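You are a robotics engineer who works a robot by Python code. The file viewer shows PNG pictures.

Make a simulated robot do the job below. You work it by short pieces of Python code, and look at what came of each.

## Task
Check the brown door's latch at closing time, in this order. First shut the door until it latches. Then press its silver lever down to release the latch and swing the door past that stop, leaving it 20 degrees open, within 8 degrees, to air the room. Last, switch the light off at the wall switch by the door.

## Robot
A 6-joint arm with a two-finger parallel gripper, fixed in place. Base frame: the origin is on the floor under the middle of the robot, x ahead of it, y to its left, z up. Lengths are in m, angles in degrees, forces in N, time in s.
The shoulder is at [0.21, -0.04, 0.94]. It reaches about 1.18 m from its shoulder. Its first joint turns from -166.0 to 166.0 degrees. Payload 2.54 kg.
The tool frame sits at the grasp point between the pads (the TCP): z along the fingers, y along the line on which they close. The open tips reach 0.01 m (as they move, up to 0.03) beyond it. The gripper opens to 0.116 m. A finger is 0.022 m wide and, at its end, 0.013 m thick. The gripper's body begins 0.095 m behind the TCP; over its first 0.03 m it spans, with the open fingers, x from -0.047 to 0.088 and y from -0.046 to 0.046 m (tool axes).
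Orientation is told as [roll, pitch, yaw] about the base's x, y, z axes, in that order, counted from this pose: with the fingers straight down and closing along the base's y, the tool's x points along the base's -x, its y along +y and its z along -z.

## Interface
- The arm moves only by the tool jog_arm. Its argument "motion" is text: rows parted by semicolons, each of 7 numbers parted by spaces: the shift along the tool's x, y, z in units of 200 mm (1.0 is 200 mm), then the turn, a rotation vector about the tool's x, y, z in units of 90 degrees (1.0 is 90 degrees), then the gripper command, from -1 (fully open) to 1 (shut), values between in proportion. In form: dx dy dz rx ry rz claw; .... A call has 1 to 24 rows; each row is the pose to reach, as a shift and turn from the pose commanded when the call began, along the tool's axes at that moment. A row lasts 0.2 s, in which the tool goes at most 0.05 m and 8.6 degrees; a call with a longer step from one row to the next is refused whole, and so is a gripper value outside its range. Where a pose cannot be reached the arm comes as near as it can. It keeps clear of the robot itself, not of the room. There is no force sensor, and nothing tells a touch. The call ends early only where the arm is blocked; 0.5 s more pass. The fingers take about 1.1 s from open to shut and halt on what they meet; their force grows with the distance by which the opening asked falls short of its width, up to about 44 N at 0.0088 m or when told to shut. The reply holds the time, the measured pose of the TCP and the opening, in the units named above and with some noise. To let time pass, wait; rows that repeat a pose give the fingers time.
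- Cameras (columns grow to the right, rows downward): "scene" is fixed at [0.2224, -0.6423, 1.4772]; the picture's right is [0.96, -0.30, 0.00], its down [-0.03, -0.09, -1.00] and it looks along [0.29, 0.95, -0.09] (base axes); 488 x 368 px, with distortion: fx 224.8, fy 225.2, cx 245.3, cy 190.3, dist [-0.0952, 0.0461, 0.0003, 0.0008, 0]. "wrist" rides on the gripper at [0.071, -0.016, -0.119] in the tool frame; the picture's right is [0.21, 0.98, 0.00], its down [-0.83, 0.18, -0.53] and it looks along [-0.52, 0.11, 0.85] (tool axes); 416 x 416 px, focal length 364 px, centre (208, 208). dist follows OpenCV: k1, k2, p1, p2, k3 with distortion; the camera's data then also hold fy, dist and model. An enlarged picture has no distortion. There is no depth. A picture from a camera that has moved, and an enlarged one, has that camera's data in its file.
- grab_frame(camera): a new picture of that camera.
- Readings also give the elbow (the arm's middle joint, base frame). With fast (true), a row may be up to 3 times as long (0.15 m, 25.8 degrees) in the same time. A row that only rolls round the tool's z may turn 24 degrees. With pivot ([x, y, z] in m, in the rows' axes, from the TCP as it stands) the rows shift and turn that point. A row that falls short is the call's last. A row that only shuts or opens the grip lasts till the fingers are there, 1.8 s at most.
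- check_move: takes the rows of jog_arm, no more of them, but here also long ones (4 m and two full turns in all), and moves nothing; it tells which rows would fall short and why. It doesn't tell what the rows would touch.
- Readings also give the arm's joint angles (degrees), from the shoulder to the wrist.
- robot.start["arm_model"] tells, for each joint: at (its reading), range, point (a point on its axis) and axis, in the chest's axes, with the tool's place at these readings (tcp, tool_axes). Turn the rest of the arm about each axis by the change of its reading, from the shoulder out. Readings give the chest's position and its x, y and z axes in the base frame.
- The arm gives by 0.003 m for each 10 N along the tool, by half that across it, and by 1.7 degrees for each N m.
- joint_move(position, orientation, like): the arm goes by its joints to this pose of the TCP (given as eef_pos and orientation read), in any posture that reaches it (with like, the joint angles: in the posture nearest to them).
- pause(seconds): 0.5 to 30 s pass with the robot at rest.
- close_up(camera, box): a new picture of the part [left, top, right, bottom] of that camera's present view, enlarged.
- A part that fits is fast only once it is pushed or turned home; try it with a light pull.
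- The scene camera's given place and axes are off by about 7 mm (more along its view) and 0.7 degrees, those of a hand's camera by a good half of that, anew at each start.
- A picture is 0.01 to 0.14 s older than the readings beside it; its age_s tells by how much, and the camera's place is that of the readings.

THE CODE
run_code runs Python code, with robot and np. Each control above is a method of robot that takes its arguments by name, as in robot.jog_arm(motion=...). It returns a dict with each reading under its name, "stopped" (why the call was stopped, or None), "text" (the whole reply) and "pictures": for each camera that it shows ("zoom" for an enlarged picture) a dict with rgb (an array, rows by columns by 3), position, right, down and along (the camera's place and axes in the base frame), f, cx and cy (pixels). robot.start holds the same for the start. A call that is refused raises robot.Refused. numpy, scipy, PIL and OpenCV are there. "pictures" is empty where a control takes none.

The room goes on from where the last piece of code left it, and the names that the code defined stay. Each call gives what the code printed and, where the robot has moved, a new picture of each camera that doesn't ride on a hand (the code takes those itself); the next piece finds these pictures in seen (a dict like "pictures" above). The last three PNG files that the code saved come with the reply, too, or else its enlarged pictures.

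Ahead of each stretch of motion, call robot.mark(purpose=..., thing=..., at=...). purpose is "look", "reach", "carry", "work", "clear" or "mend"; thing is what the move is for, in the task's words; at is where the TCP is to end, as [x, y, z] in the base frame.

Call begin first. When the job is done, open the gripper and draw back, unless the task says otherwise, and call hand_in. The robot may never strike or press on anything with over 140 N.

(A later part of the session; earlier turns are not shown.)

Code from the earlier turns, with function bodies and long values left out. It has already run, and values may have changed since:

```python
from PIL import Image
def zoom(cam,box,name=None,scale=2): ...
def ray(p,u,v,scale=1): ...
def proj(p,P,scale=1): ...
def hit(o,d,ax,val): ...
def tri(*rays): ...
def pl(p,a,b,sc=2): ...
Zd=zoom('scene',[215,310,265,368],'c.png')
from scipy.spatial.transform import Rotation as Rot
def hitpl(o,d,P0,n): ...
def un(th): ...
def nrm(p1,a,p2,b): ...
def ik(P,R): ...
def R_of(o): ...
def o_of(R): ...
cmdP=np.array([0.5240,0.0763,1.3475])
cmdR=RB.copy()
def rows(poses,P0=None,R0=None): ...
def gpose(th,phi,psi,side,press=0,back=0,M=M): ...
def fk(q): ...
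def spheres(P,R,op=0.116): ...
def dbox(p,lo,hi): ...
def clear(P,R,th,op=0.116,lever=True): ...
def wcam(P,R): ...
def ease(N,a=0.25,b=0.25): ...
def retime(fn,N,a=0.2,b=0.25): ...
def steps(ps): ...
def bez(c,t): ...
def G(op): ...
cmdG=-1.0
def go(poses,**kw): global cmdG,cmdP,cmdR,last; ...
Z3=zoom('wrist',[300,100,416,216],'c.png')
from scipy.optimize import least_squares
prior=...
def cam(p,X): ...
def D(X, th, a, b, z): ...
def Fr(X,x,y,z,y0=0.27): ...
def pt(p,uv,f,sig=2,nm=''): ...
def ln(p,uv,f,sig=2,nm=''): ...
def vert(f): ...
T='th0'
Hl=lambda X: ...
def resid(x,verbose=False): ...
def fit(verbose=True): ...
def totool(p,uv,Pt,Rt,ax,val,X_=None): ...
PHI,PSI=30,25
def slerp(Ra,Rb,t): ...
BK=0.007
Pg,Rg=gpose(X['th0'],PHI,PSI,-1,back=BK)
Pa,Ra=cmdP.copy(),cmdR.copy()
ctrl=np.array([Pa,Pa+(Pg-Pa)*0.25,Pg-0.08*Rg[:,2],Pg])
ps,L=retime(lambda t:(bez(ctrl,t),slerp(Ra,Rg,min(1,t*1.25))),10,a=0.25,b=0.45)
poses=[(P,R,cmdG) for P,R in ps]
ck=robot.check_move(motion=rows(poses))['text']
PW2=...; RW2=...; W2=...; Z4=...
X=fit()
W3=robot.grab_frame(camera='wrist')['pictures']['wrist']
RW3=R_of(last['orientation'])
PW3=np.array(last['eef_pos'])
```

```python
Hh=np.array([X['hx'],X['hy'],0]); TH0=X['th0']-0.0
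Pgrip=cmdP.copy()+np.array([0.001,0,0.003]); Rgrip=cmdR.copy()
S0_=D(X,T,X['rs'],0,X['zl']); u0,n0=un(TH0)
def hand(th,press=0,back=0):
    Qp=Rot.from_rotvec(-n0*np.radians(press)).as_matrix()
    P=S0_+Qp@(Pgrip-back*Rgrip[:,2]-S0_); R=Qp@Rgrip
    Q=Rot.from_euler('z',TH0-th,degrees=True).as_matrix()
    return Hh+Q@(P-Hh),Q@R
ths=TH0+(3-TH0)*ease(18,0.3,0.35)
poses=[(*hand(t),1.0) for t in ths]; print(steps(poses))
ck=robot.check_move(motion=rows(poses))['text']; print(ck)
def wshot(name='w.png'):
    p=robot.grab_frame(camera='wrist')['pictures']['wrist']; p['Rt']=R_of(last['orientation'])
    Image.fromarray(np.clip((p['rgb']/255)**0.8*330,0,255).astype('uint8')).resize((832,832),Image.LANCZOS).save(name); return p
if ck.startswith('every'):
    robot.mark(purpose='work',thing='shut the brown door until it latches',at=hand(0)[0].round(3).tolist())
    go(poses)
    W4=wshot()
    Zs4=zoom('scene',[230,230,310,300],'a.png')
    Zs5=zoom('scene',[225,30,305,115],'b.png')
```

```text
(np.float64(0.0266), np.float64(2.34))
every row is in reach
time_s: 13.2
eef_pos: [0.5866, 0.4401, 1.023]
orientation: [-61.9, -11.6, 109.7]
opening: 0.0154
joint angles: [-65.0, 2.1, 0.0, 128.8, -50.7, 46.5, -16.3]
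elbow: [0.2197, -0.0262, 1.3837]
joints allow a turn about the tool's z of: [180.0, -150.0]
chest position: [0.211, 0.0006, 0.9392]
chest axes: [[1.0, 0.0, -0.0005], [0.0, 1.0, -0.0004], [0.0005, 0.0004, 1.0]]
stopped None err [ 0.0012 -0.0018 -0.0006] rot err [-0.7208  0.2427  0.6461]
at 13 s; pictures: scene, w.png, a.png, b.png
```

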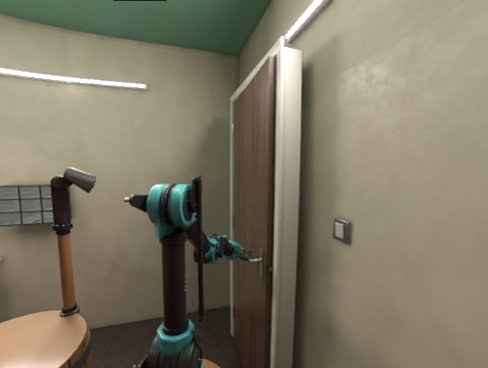

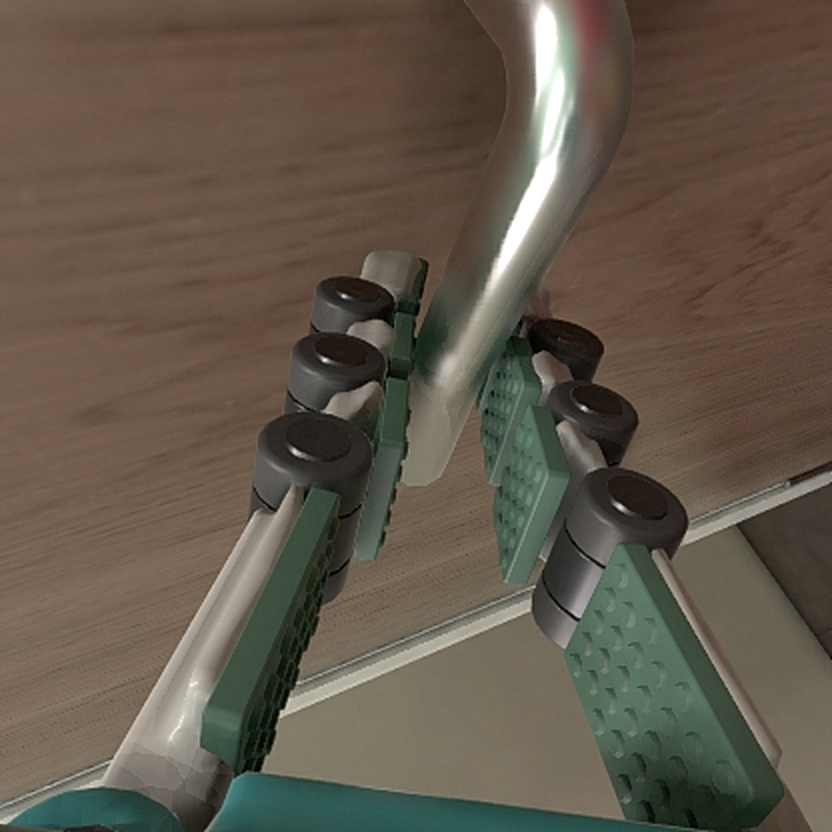

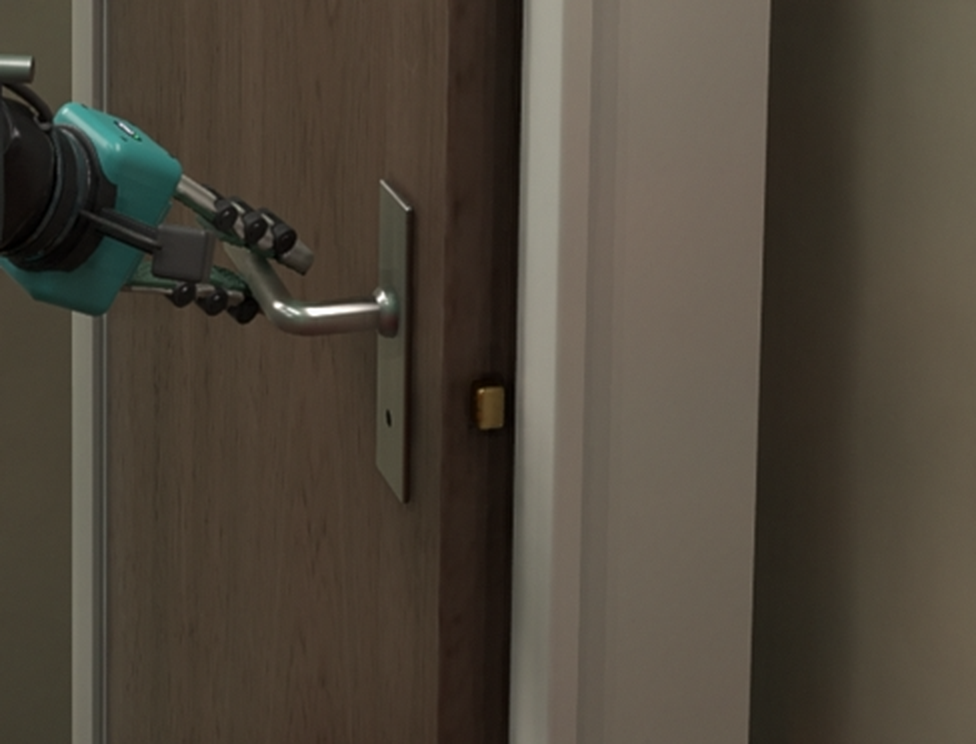

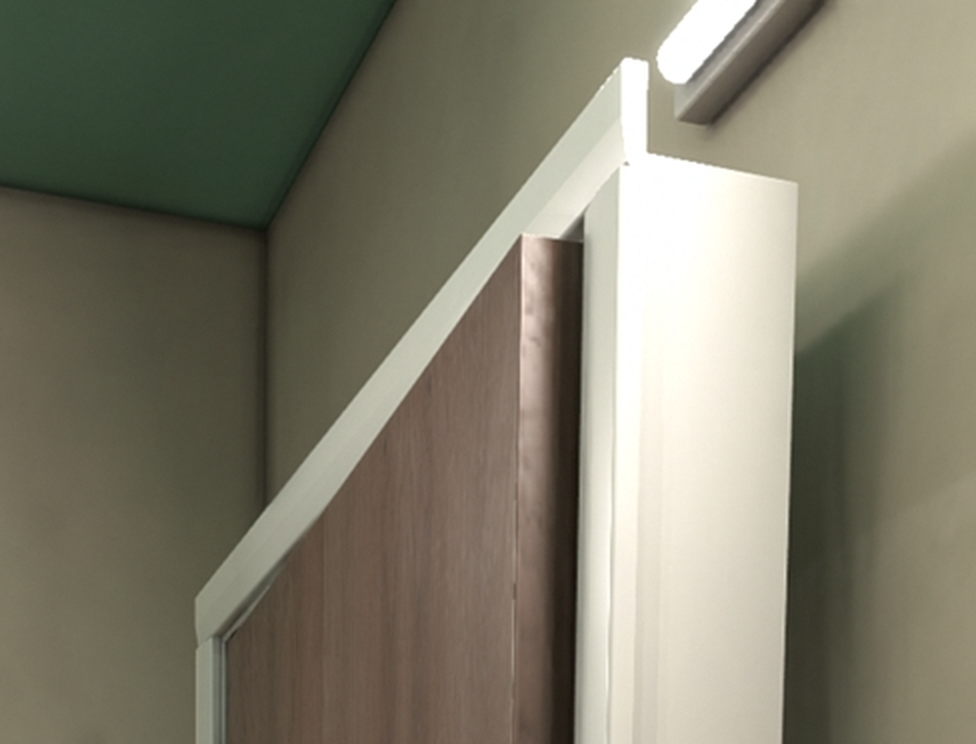

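```python
prior['th1']=(3,2); T1='th1'
pt(Zs5,(522,235),lambda X:D(X,T1,X['w'],0,X['zt']),2,'top f')
pt(Zs5,(229,637),lambda X:D(X,T1,0,0,X['zt']),4,'top h')
for uv in [(446,5),(438,740)]: ln(Zs4,uv,vert(lambda X:D(X,T1,X['w'],0,1)),2,'edge f')
for uv,a,b in [((408,210),1,1),((381,180),-1,1),((403,501),1,-1),((377,463),-1,-1)]:
    pt(Zs4,uv,lambda X,a=a,b=b:D(X,T1,X['rs']+a*X['pw'],-X['pk'],X['zl']+(X['pt'] if b>0 else -X['pb'])),3,'plate')
ln(Zs4,(335,317),lambda X:(D(X,T1,X['rs'],0,X['zl']),D(X,T1,X['rs'],.1,X['zl'])),3,'neck')
prior['cy2']=(1.15,.03); prior['cz']=(2.05,.03)
pt(Zs5,(623,59),lambda X:Fr(X,X['cx'],X['cy'],X['cz']),3,'castop'); pt(Zs5,(196,599),lambda X:Fr(X,X['cx'],X['cy2'],X['cz']),3,'castop')
ln(Zs4,(72,400),vert(lambda X:Fr(X,X['cx'],X['cy2'],1)),3,'casfar')
pt(Z3,(793,455),lambda X:Fr(X,X['cx'],X['cy2'],0),5,'casfar')
for uv in [(99,300),(99,600)]: pass
X=fit()
print('stop',hit(*ray(cam(Zd,X),474,338,2),2,0),hit(*ray(cam(Zd,X),474,338,2),1,X['hy']-0.012))
print('hand moved by',np.degrees(np.arctan2(*(Hh-np.array(last['eef_pos']))[:2])-np.arctan2(*(Hh-PW3)[:2])))
print('bolt',[hit(*ray(cam(Zs4,X),*uv,2),1,D(X,T1,X['w']+0.01,0,0)[1]) for uv in [(479,388),(503,428)]], D(X,T1,X['w'],0,1))
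```

```text
cas (145, 217) [-1.  0.] | dbot (675, 3) [1.2] | dbot (748, 131) [-0.5] | dbot (828, 268) [-0.7] | wall (0, 95) [0.5] | wall (330, 165) [-2.] | wall (505, 207) [1.4] | back (297, 383) [-0.6] | back (610, 455) [0.7] | back (825, 500) [-2.7] | sw (345, 710) [-0.8  1. ] | sw (198, 692) [ 0.8 -1.5] | sw (375, 482) [ 0.6 -0.1] | sw (602, 578) [-2.   1.6] | sw (388, 186) [1.  0.1] | sw (616, 259) [ 0.9 -3. ] | top b (120, 216) [-0.4  0.4] | top f (73, 224) [-0.7  0.6] | top h (378, 434) [-2.6 -6.7] | top (2, 106) [-2.1] | top (245, 313) [1.] | edge f (246, 4) [-0.] | edge f (263, 740) [-0.2] | edge b (368, 360) [0.3] | dbot (292, 738) [1.1] | dbot (400, 505) [-1.2] | back (555, 335) [5.4] | back (720, 738) [2.9] | cas (753, 180) [0.5] | cas (668, 370) [5.9] | plate (453, 199) [ 2.2 -1.8] | plate (524, 151) [-0.5  2.4] | plate (467, 664) [-3.5 -0.2] | plate (531, 607) [-0.3 -1.8] | rose (497, 361) [ 7.4 -0.8] | tip (802, 254) [ 0.7 -1.1] | lev (700, 337) [3.6] | neck (560, 367) [-1.4] | plate (65, 183) [-0.1 -0.7] | plate (777, 22) [-0.5  1.4] | plate (62, 4) [-0.3] | tip (447, 664) [-0.6 -2.8] | lev (535, 335) [-0.8] | lev (505, 435) [0.9] | neck (440, 50) [2.2] | neck (490, 105) [-0.8] | hinge (198, 468) [-1.8] | hinge (303, 412) [-0.8] | hinge (380, 557) [0.4] | hinge (517, 487) [-0.9] | dcorner (772, 343) [-1.6 -1.4] | dbot (830, 285) [-0.4] | casfloor (793, 455) [0.5] | tip (379, 620) [-1.6  8.3] | lev (512, 270) [-1.6] | lev (452, 400) [7.4] | hinge (197, 736) [1.1] | hinge (285, 699) [1.5] | pad (617, 305) [ 2.6 -0. ] | pad (294, 237) [-7.1 -1.6] | pad (582, 386) [ 7.1 -3.8] | pad (685, 625) [-2.8  0.9] | pad (183, 542) [2.3 3.2] | pad (742, 528) [-0.2 -1.9] | pad (226, 355) [0.7 2.6] | pad (700, 448) [-1.8 -0.8] | top f (522, 235) [-2.1  0. ] | top h (229,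 637) [-2.1  8.7] | edge f (446, 5) [-3.1] | edge f (438, 740) [0.5] | plate (408, 210) [-0.6 -0.7] | plate (381, 180) [0.1 0.9] | plate (403, 501) [0.2 2.6] | plate (377, 463) [0.4 2.8] | neck (335, 317) [0.4] | castop (623, 59) [0.7 0.7] | castop (196, 599) [ 0.1 -1.5] | casfar (72, 400) [-0.8] | casfar (793, 455) [0.3 1.2] | 
{'hx': (0.6731, 0.0038), 'hy': (1.0876, 0.0032), 'al': (-0.1227, 0.2222), 'th0': (35.1239, 0.1706), 'w': (0.775, 0.004), 't': (0.0388, 0.0008), 'e': (0.0054, 0.0016), 'rs': (0.7118, 0.0043), 'zl': (1.018, 0.0014), 'pw': (0.0201, 0.0006), 'pt': (0.0589, 0.0008), 'pb': (0.0894, 0.0008), 'pk': (0.0038, 0.0009), 'off': (0.0551, 0.0013), 'll': (0.1095, 0.0019), 'offt': (0.0564, 0.0014), 'zb': (0.0099, 0.0026), 'zt': (1.9882, 0.0038), 'cx': (0.6651, 0.0022), 'cy': (0.2514, 0.003), 'wx': (0.8462, 0.0034), 'bx': (0.7769, 0.0031), 'swx': (0.8392, 0.0027), 'swy': (0.0516, 0.0014), 'swz': (1.2411, 0.0016), 'sww': (0.0425, 0.0005), 'sp0': (0.0009, 0.0041), 'sr0': (-0.408, 0.1064), 'wp0': (-0.0079, 0.0016), 'wr0': (0.5617, 0.0848), 'sp1': (-0.0016, 0.0038), 'sr1': (-0.2499, 0.0481), 'wp1': (-0.0013, 0.0006), 'wr1': (-0.3373, 0.1083), 'sp2': (0.0015, 0.0025), 'sr2': (-0.469, 0.1791), 'wp2': (-0.0017, 0.002), 'wr2': (0.1751, 0.1488), 'xw': (0.0097, 0.0004), 'yp': (0.0356, 0.0009), 'z1': (0.0244, 0.0036), 'z3': (-0.0467, 0.0023), 'z3t': (-0.0287, 0.0027), 'th1': (3.0978, 0.2678), 'cy2': (1.1458, 0.0033), 'cz': (2.0476, 0.0046)} 26.04413833270257
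stop [0.722  1.0875 0.    ] [0.7185 1.0756 0.0102]
hand moved by -32.183354619729904
bolt [array([0.6504, 0.3035, 1.0085]), array([0.663 , 0.3035, 0.9874])] [0.6366 0.3135 1.    ]
at 13 s; pictures: none, as the robot has not moved
```

```python
ths=3+(-0.3-3)*ease(7,0.25,0.4)
poses=[(*hand(t),1.0) for t in ths]; print(steps(poses))
robot.mark(purpose='work',thing='shut the brown door until it latches',at=hand(-0.3)[0].round(3).tolist())
go(poses)
def handang(P=None):
    P=np.array(last['eef_pos']) if P is None else P
    return X['th0']+np.degrees(np.arctan2(*(Hh-P)[:2])-np.arctan2(*(Hh-PW3)[:2]))
print(handang())
W5=wshot()
Zs6=zoom('scene',[230,230,310,300],'a.png')
Zs7=zoom('scene',[225,30,305,115],'b.png')
```

```text
(np.float64(0.007), np.float64(0.62))
time_s: 15.0
eef_pos: [0.6096, 0.4372, 1.0216]
orientation: [-61.7, -12.0, 113.5]
opening: 0.0154
joint angles: [-60.1, 2.1, 0.0, 128.9, -43.8, 39.9, -25.0]
elbow: [0.2156, -0.0289, 1.3832]
joints allow a turn about the tool's z of: [190.0, -150.0]
chest position: [0.2088, 0.0005, 0.9399]
chest axes: [[1.0, 0.0002, 0.0005], [-0.0002, 1.0, -0.0012], [-0.0005, 0.0012, 1.0]]
stopped None err [-0.0131 -0.0007 -0.002 ] rot err [-0.4424  0.5334  1.1896]
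0.9090688257241197
at 15 s; pictures: scene, w.png, a.png, b.png
```

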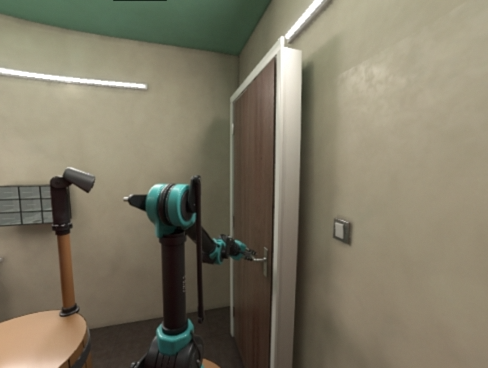

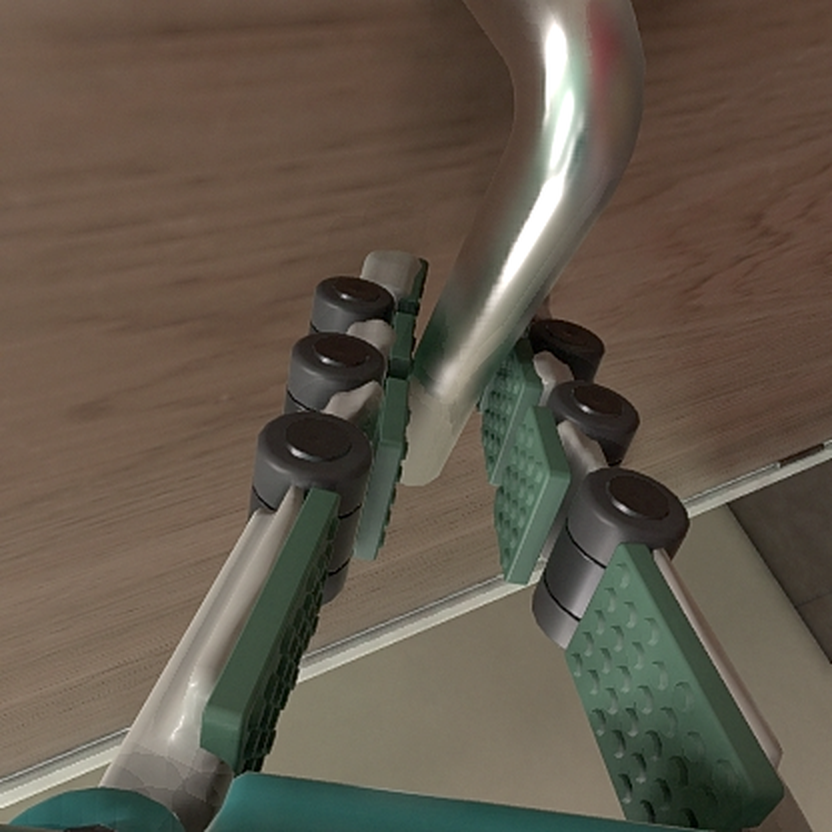

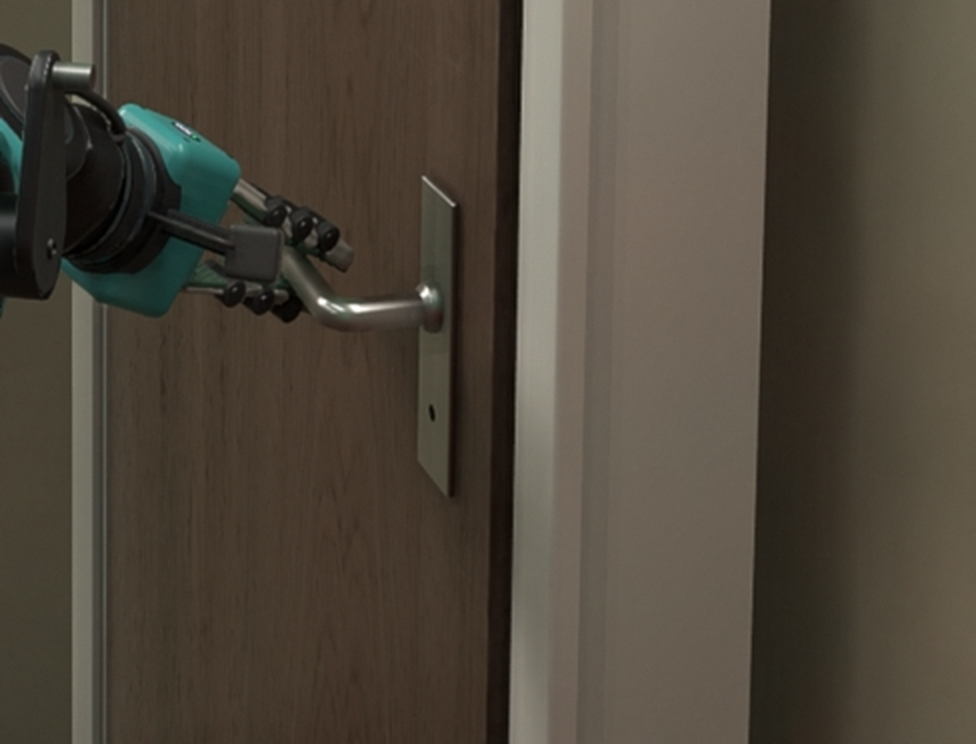

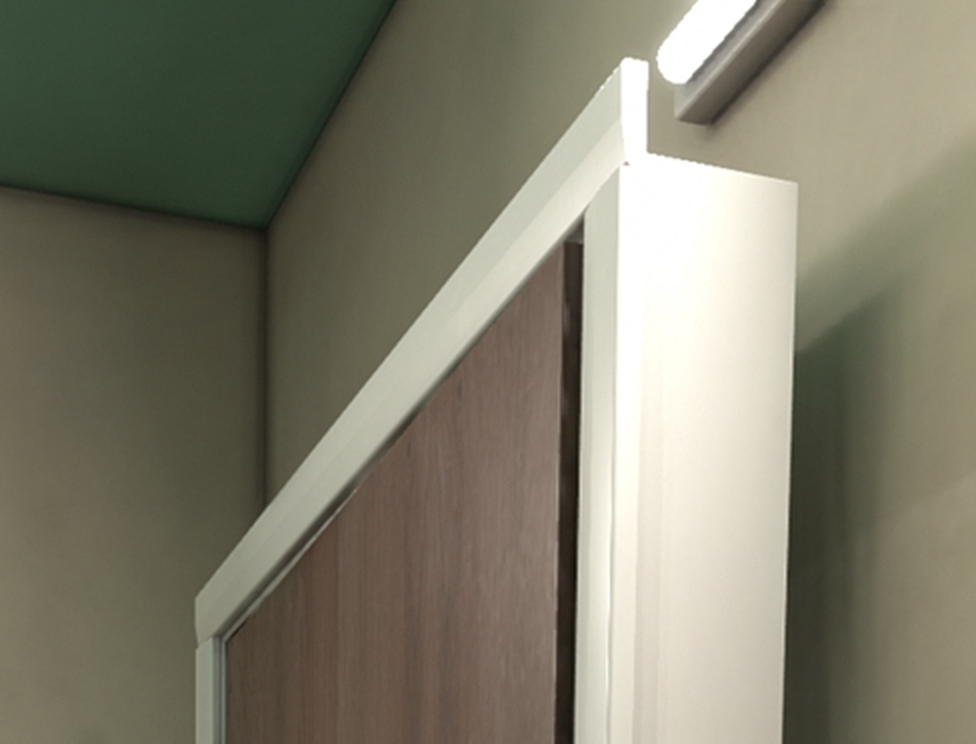

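```python
def doorang(p,uvs,sc=2):
    out=[]
    for uv in uvs:
        o,d=ray(cam(p,X),*uv,sc)
        def f(t):
            Xt=dict(X,tt=t[0]); P=D(Xt,'tt',X['w'],0,0); return [(P[0]-o[0])*d[1]-(P[1]-o[1])*d[0]]
        out.append(round(float(least_squares(f,[5.]).x[0]),2))
    return out
print(doorang(Zs6,[(496,5),(487,740)]),doorang(Zs7,[(563,241)]),doorang(Zs4,[(446,5),(438,740)]),doorang(Zs5,[(522,235)]))
def pl2(p,a,b): return round(float(pl(cam(p,X),a,b)[1]),2)
print('door top',pl2(Zs7,(563,241),(229,638)),'before',pl2(Zs5,(522,235),(229,637)),'casing top',pl2(Zs7,(623,59),(196,599)))
Z8=zoom('scene',[255,245,290,285],'a.png')
Image.fromarray(np.clip((Z8['rgb']/255)**0.7*400,0,255).astype('uint8')).resize((976,744),Image.LANCZOS).save('a.png')
Z9=zoom('scene',[250,40,290,80],'b.png')
Z10=zoom('scene',[222,78,256,112],'c.png')
```

```text
[1.38, 1.22] [1.25] [3.21, 3.08] [3.01]
door top 0.99 before 2.73 casing top -0.02
at 15 s; pictures: a.png, b.png, c.png
```

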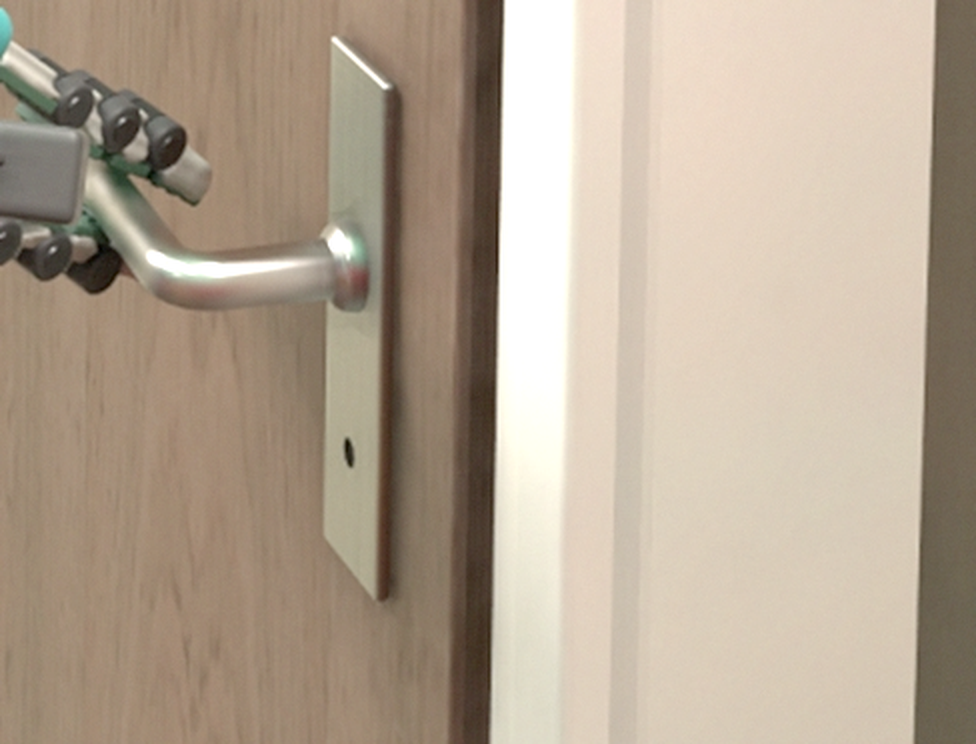

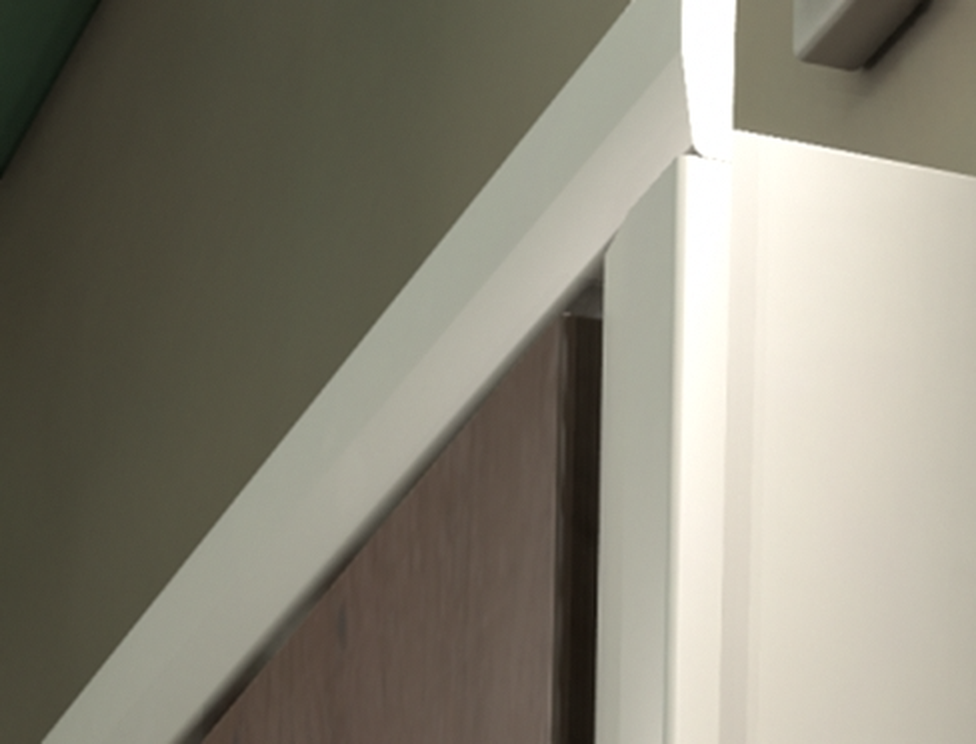

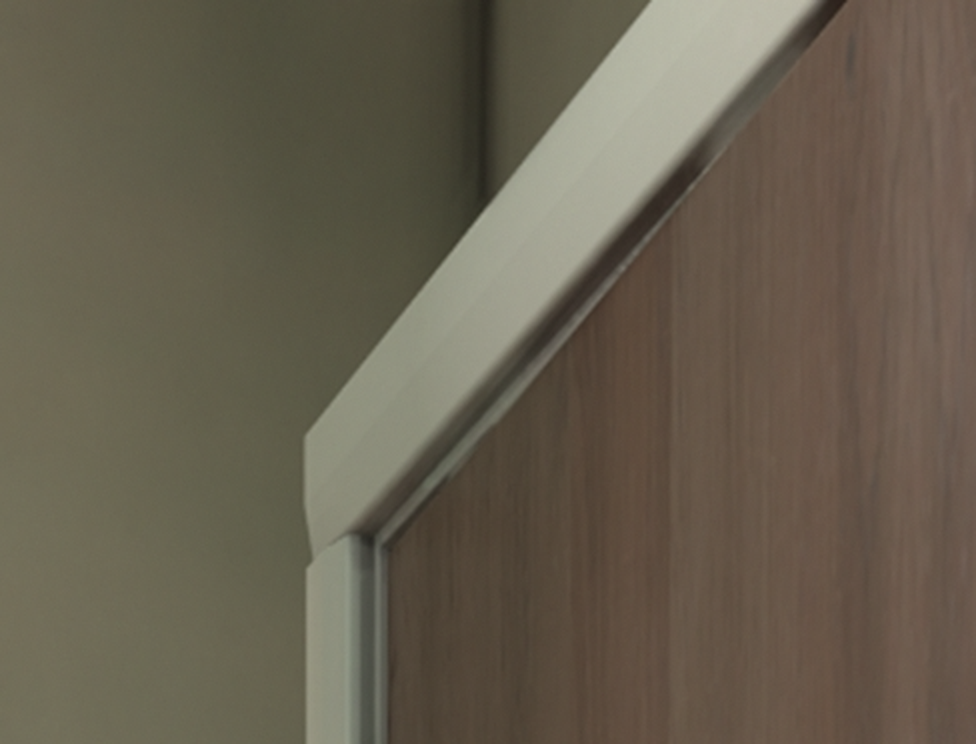

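```python
ths=-0.3+(1.7+0.3)*ease(4,0.25,0.4)
poses=[(*hand(t),1.0) for t in ths]
robot.mark(purpose='work',thing="try the brown door's latch with a light pull",at=hand(1.7)[0].round(3).tolist())
go(poses)
print(handang())
W6=wshot()
Zs8=zoom('scene',[230,230,310,300],'a.png')
Zs9=zoom('scene',[225,30,305,115],'b.png')
```

```text
time_s: 16.0
eef_pos: [0.6016, 0.4388, 1.0191]
orientation: [-61.8, -11.7, 110.5]
opening: 0.0154
joint angles: [-62.7, 2.9, 0.0, 129.3, -48.5, 44.1, -19.3]
elbow: [0.2222, -0.0173, 1.3869]
joints allow a turn about the tool's z of: [190.0, -150.0]
chest position: [0.2109, 0.0001, 0.9396]
chest axes: [[1.0, -0.0002, -0.001], [0.0002, 1.0, -0.0011], [0.001, 0.0011, 1.0]]
stopped None err [ 0.0015 -0.0012 -0.0045] rot err [-0.6657  0.356   0.1672]
1.6212522363393305
at 16 s; pictures: scene, w.png, a.png, b.png
```

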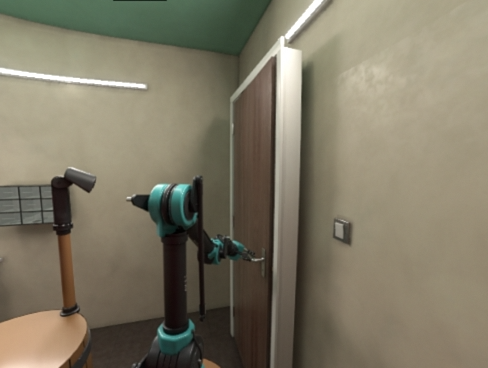

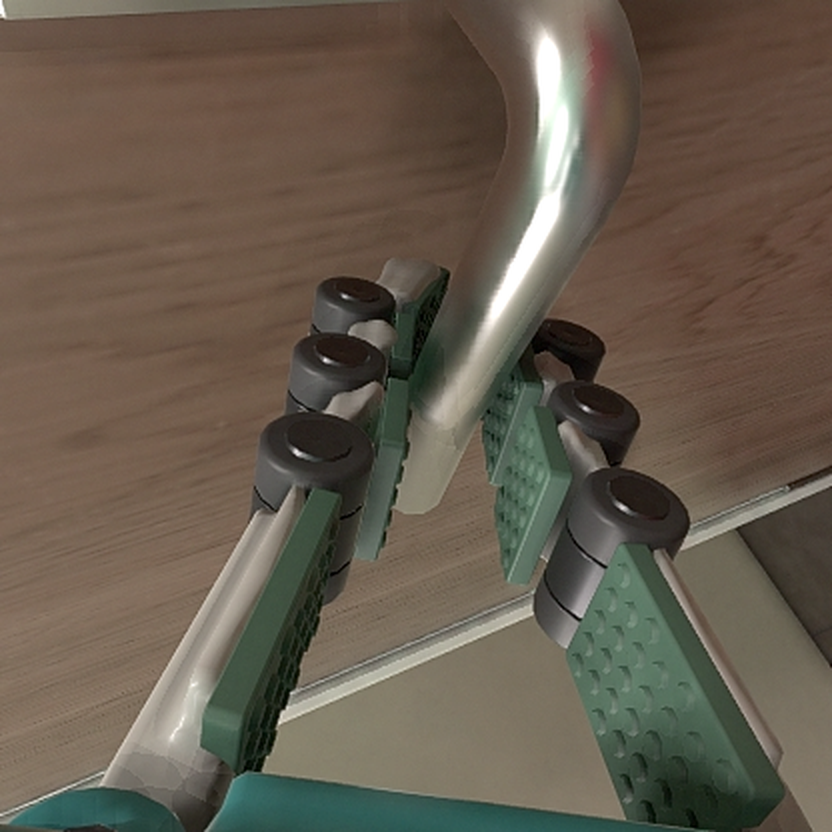

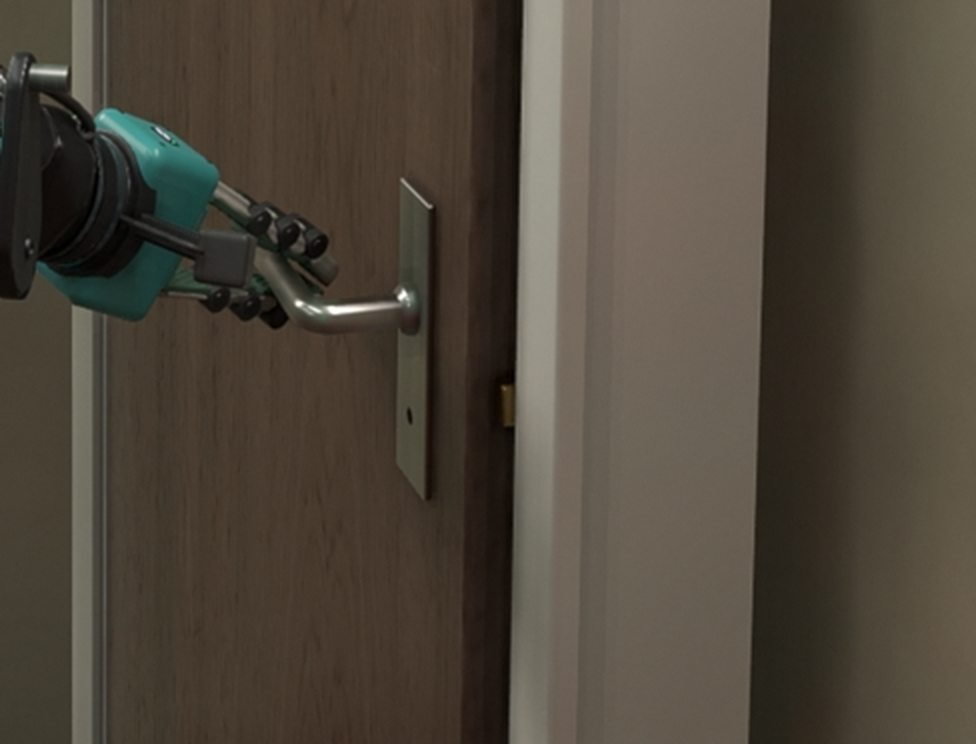

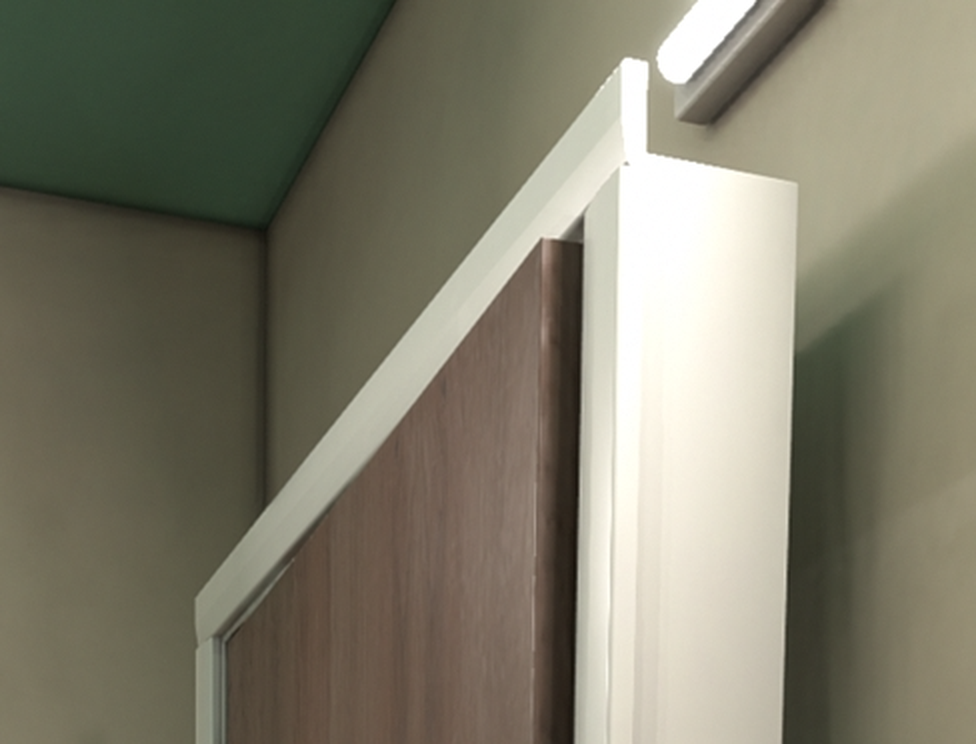

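```python
a_=doorang(Zs8,[(471,5),(462,740)])+doorang(Zs9,[(542,238)]); thn=float(np.mean(a_)); print(a_,thn)
# re-anchor the grip to where it now sits
Pn=cmdP+np.array([0,0,-0.004]); Q=Rot.from_euler('z',-(TH0-thn),degrees=True).as_matrix()
Pgrip=Hh+Q@(Pn-Hh); Rgrip=Q@cmdR
print('spindle rel',(Pgrip-S0_)@u0,(Pgrip-S0_)@n0,(Pgrip-S0_)[2])
prs=30*ease(8,0.25,0.4)
poses=[(*hand(thn,p),1.0) for p in prs]; print(steps(poses))
ck=robot.check_move(motion=rows(poses))['text']; print(ck)
if ck.startswith('every'):
    robot.mark(purpose='mend',thing='draw the bolt in with the silver lever so that the brown door can shut',at=hand(thn,30)[0].round(3).tolist())
    go(poses)
    W7=wshot()
    Zs10=zoom('scene',[230,230,310,300],'a.png')
    Z8=zoom('scene',[255,245,290,285])
    Image.fromarray(np.clip((Z8['rgb']/255)**0.7*400,0,255).astype('uint8')).resize((976,744),Image.LANCZOS).save('b.png')
```

```text
[2.3, 2.18, 2.16] 2.2133333333333334
spindle rel 0.06285527623187774 -0.05336530183878376 0.0015457236662288487
(np.float64(0.006), np.float64(4.91))
every row is in reach
time_s: 17.9
eef_pos: [0.6004, 0.4309, 0.9887]
orientation: [-51.2, 15.4, 110.5]
opening: 0.0151
joint angles: [-66.0, 9.2, 0.0, 127.6, -48.1, 64.6, -40.5]
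elbow: [0.2393, 0.026, 1.3793]
joints allow a turn about the tool's z of: [210.0, -130.0]
chest position: [0.2104, -0.0002, 0.9397]
chest axes: [[1.0, -0.0001, -0.0005], [0.0001, 1.0, -0.0007], [0.0005, 0.0007, 1.0]]
stopped None err [ 0.0006 -0.0015  0.0007] rot err [ 0.2556 -0.2721 -0.2052]
at 18 s; pictures: scene, w.png, a.png, b.png
```

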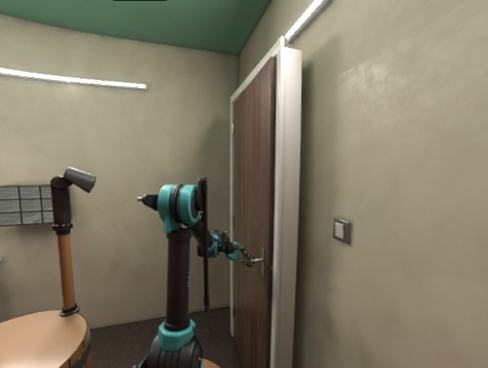

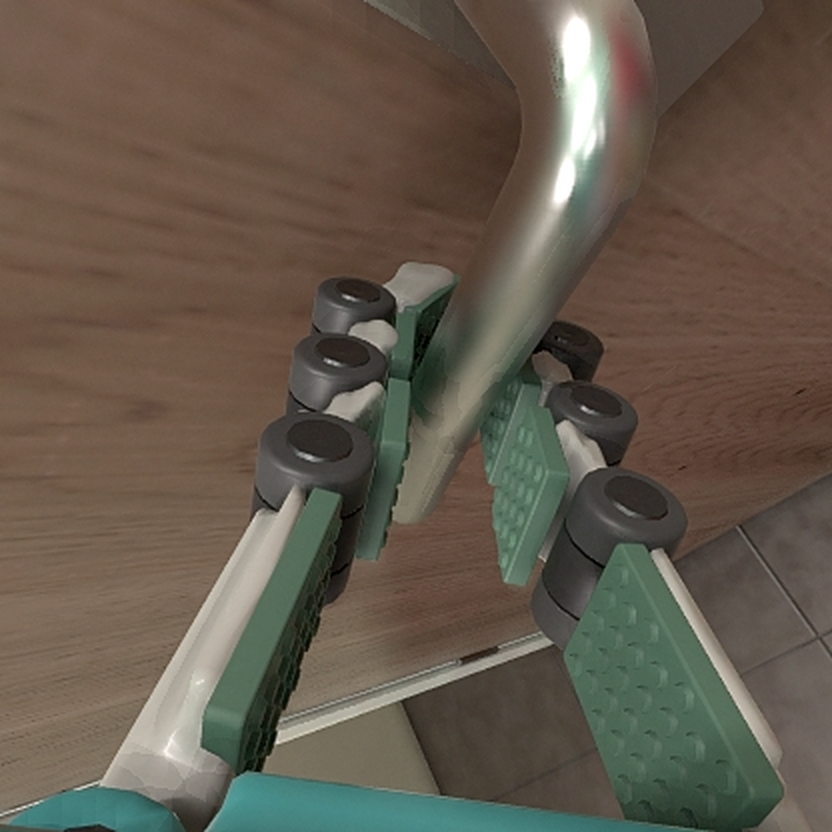

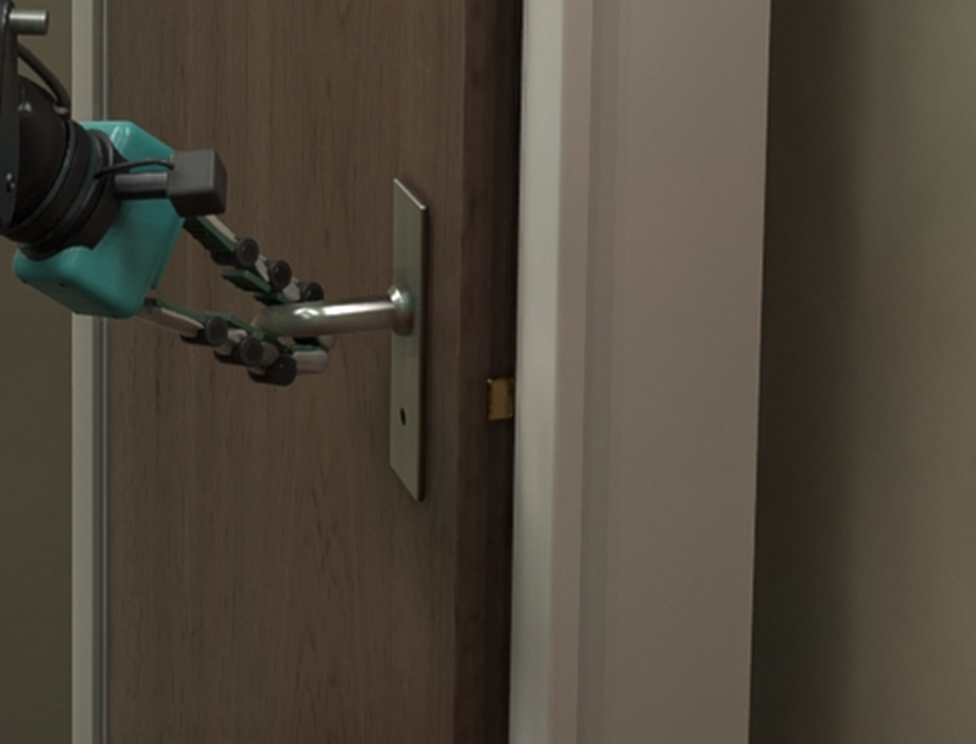

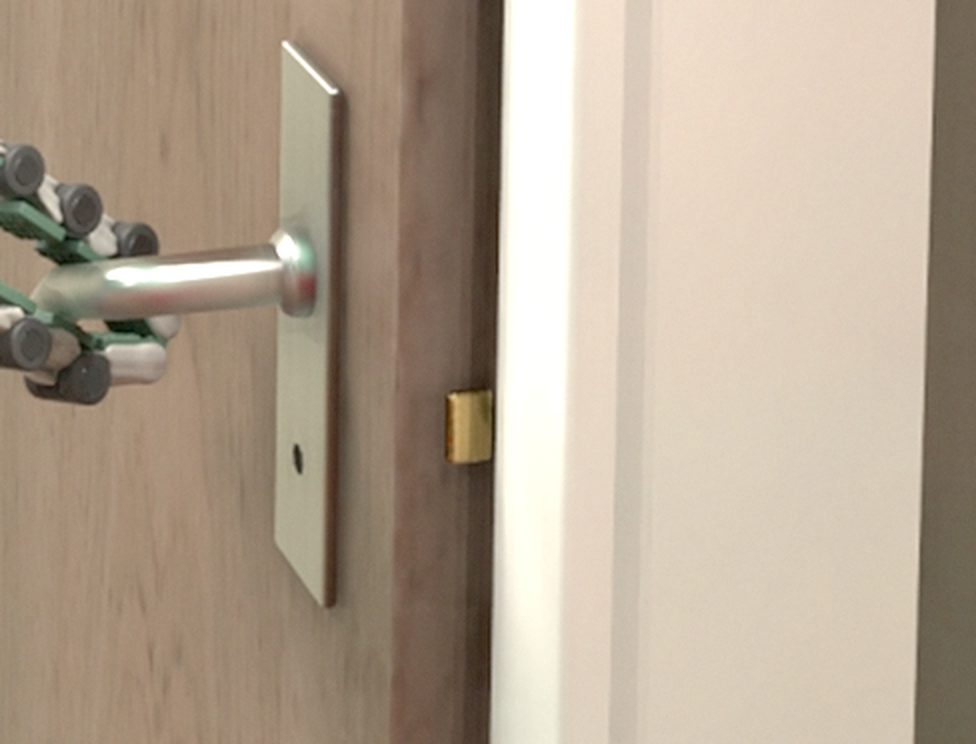

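```python
a_=doorang(Zs10,[(464,5),(455,740)]); thd=float(np.mean(a_)); print(a_)
def reanchor(th_cmd,th_door):
    global Pgrip,Rgrip
    # same commanded place, now labelled with the door's true angle; the hand keeps its turn relative to the door
    Q=Rot.from_euler('z',th_door-th_cmd,degrees=True).as_matrix(); Pgrip=Hh+Q@(Pgrip-Hh); Rgrip=Q@Rgrip
reanchor(thn,thd); print(hand(thd,30)[0]-cmdP)
e_=ease(7,0.3,0.4); ths=thd+(-0.1-thd)*e_; prs=30+4*np.minimum(1,e_*3.5)
poses=[(*hand(t,p),1.0) for t,p in zip(ths,prs)]; print(steps(poses))
robot.mark(purpose='work',thing='shut the brown door until it latches',at=poses[-1][0].round(3).tolist())
go(poses)
W8=wshot()
Zs11=zoom('scene',[230,230,310,300],'a.png')
Zs12=zoom('scene',[225,30,305,115],'b.png')
```

```text
[2.56, 2.44]
[-0.      0.      0.0001]
(np.float64(0.0058), np.float64(2.4))
time_s: 19.5
eef_pos: [0.6289, 0.4267, 0.9851]
orientation: [-49.4, 19.1, 113.5]
opening: 0.0151
joint angles: [-62.7, 10.6, 0.0, 127.5, -46.3, 63.0, -47.9]
elbow: [0.2459, 0.0331, 1.3797]
joints allow a turn about the tool's z of: [220.0, -120.0]
chest position: [0.2104, -0.0003, 0.9397]
chest axes: [[1.0, 0.0, -0.0005], [0.0, 1.0, -0.0006], [0.0005, 0.0006, 1.0]]
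stopped None err [-0.0007 -0.0008  0.0007] rot err [ 0.1893 -0.2968 -0.2767]
at 20 s; pictures: scene, w.png, a.png, b.png
```

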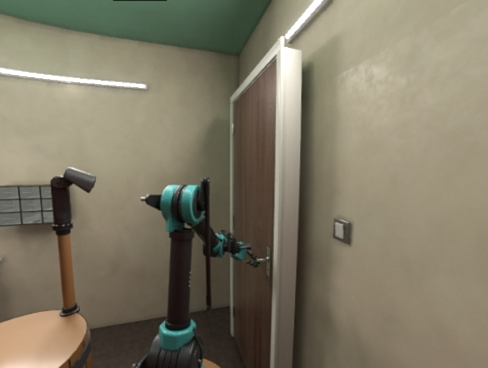

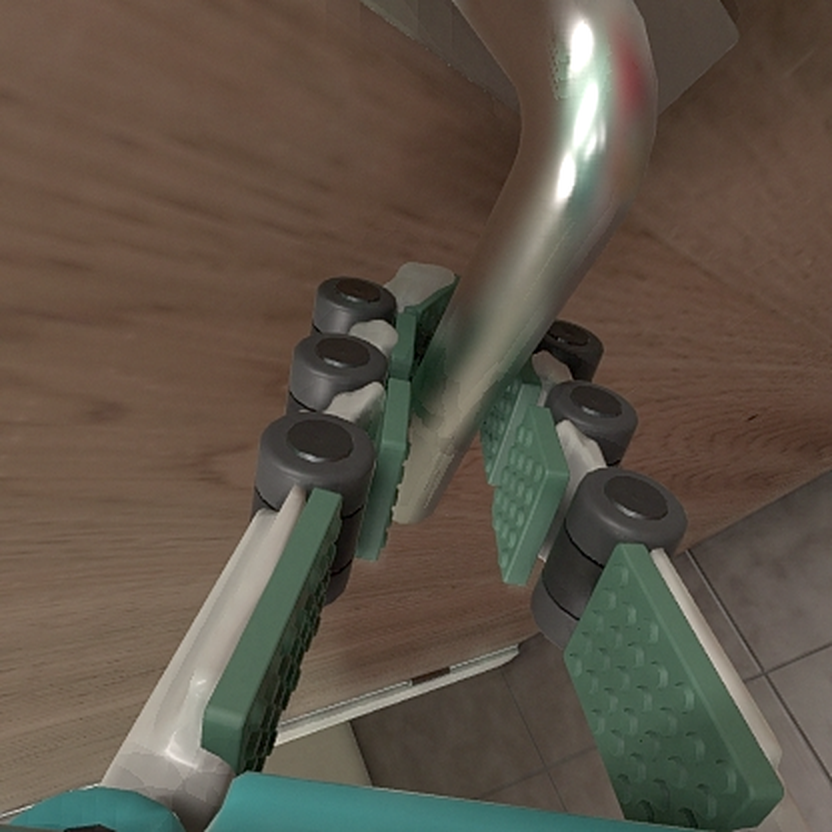

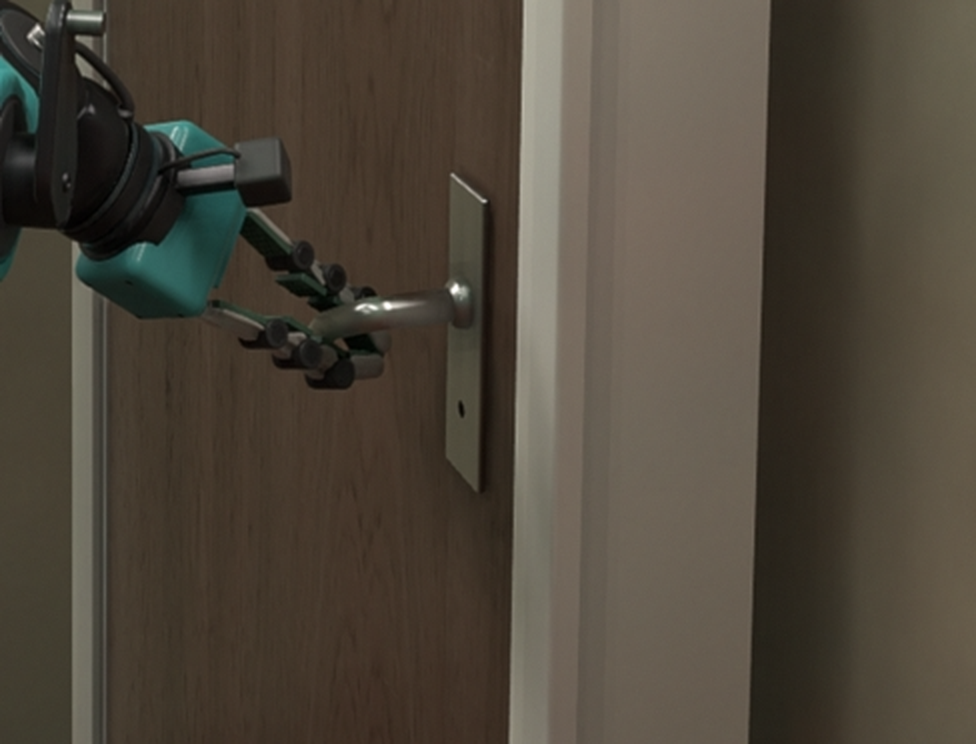

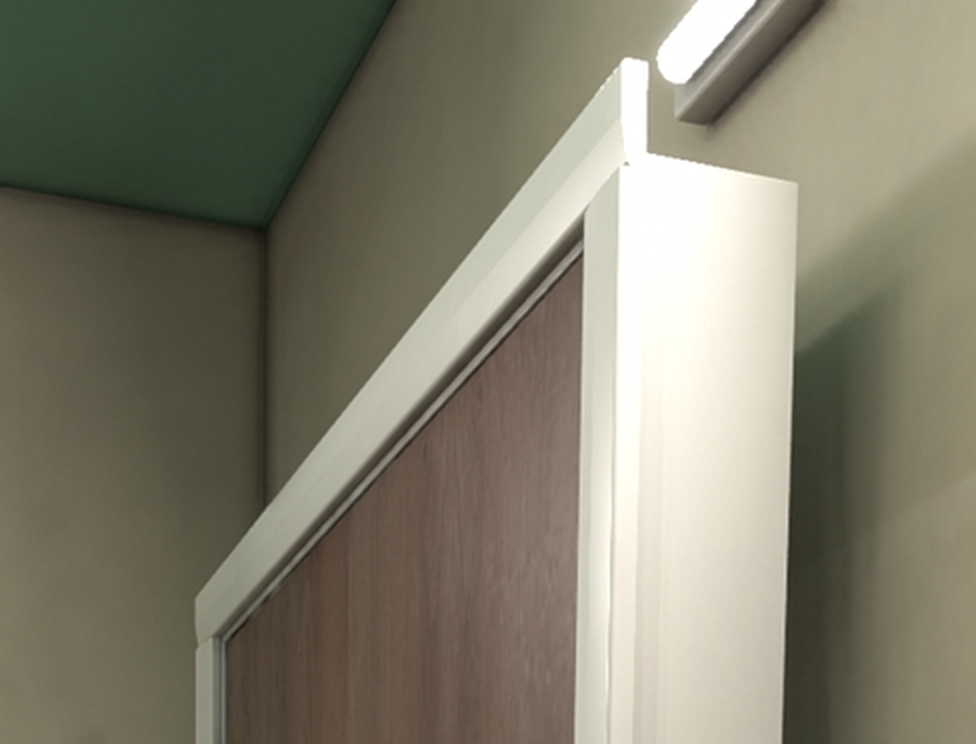

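```python
e_=ease(8,0.3,0.4); ths=-0.1-0.22*np.minimum(1,e_*4); prs=34+(1-34)*e_
poses=[(*hand(t,p),1.0) for t,p in zip(ths,prs)]; print(steps(poses))
robot.mark(purpose='work',thing='let the silver lever up so that the brown door latches',at=poses[-1][0].round(3).tolist())
go(poses)
W9=wshot()
Zs13=zoom('scene',[230,230,310,300],'a.png')
Zs14=zoom('scene',[225,30,305,115],'b.png')
```

```text
(np.float64(0.006), np.float64(5.53))
time_s: 21.4
eef_pos: [0.6318, 0.4353, 1.0178]
orientation: [-61.4, -10.7, 113.0]
opening: 0.0151
joint angles: [-58.2, 4.1, 0.0, 129.2, -42.9, 39.7, -27.6]
elbow: [0.2273, -0.0137, 1.3857]
joints allow a turn about the tool's z of: [200.0, -140.0]
chest position: [0.2104, -0.0001, 0.9397]
chest axes: [[1.0, 0.0001, -0.0006], [-0.0001, 1.0, -0.0007], [0.0006, 0.0007, 1.0]]
stopped None err [-0.0002 -0.0019 -0.0008] rot err [-0.7555  0.2981 -0.081 ]
at 21 s; pictures: scene, w.png, a.png, b.png
```

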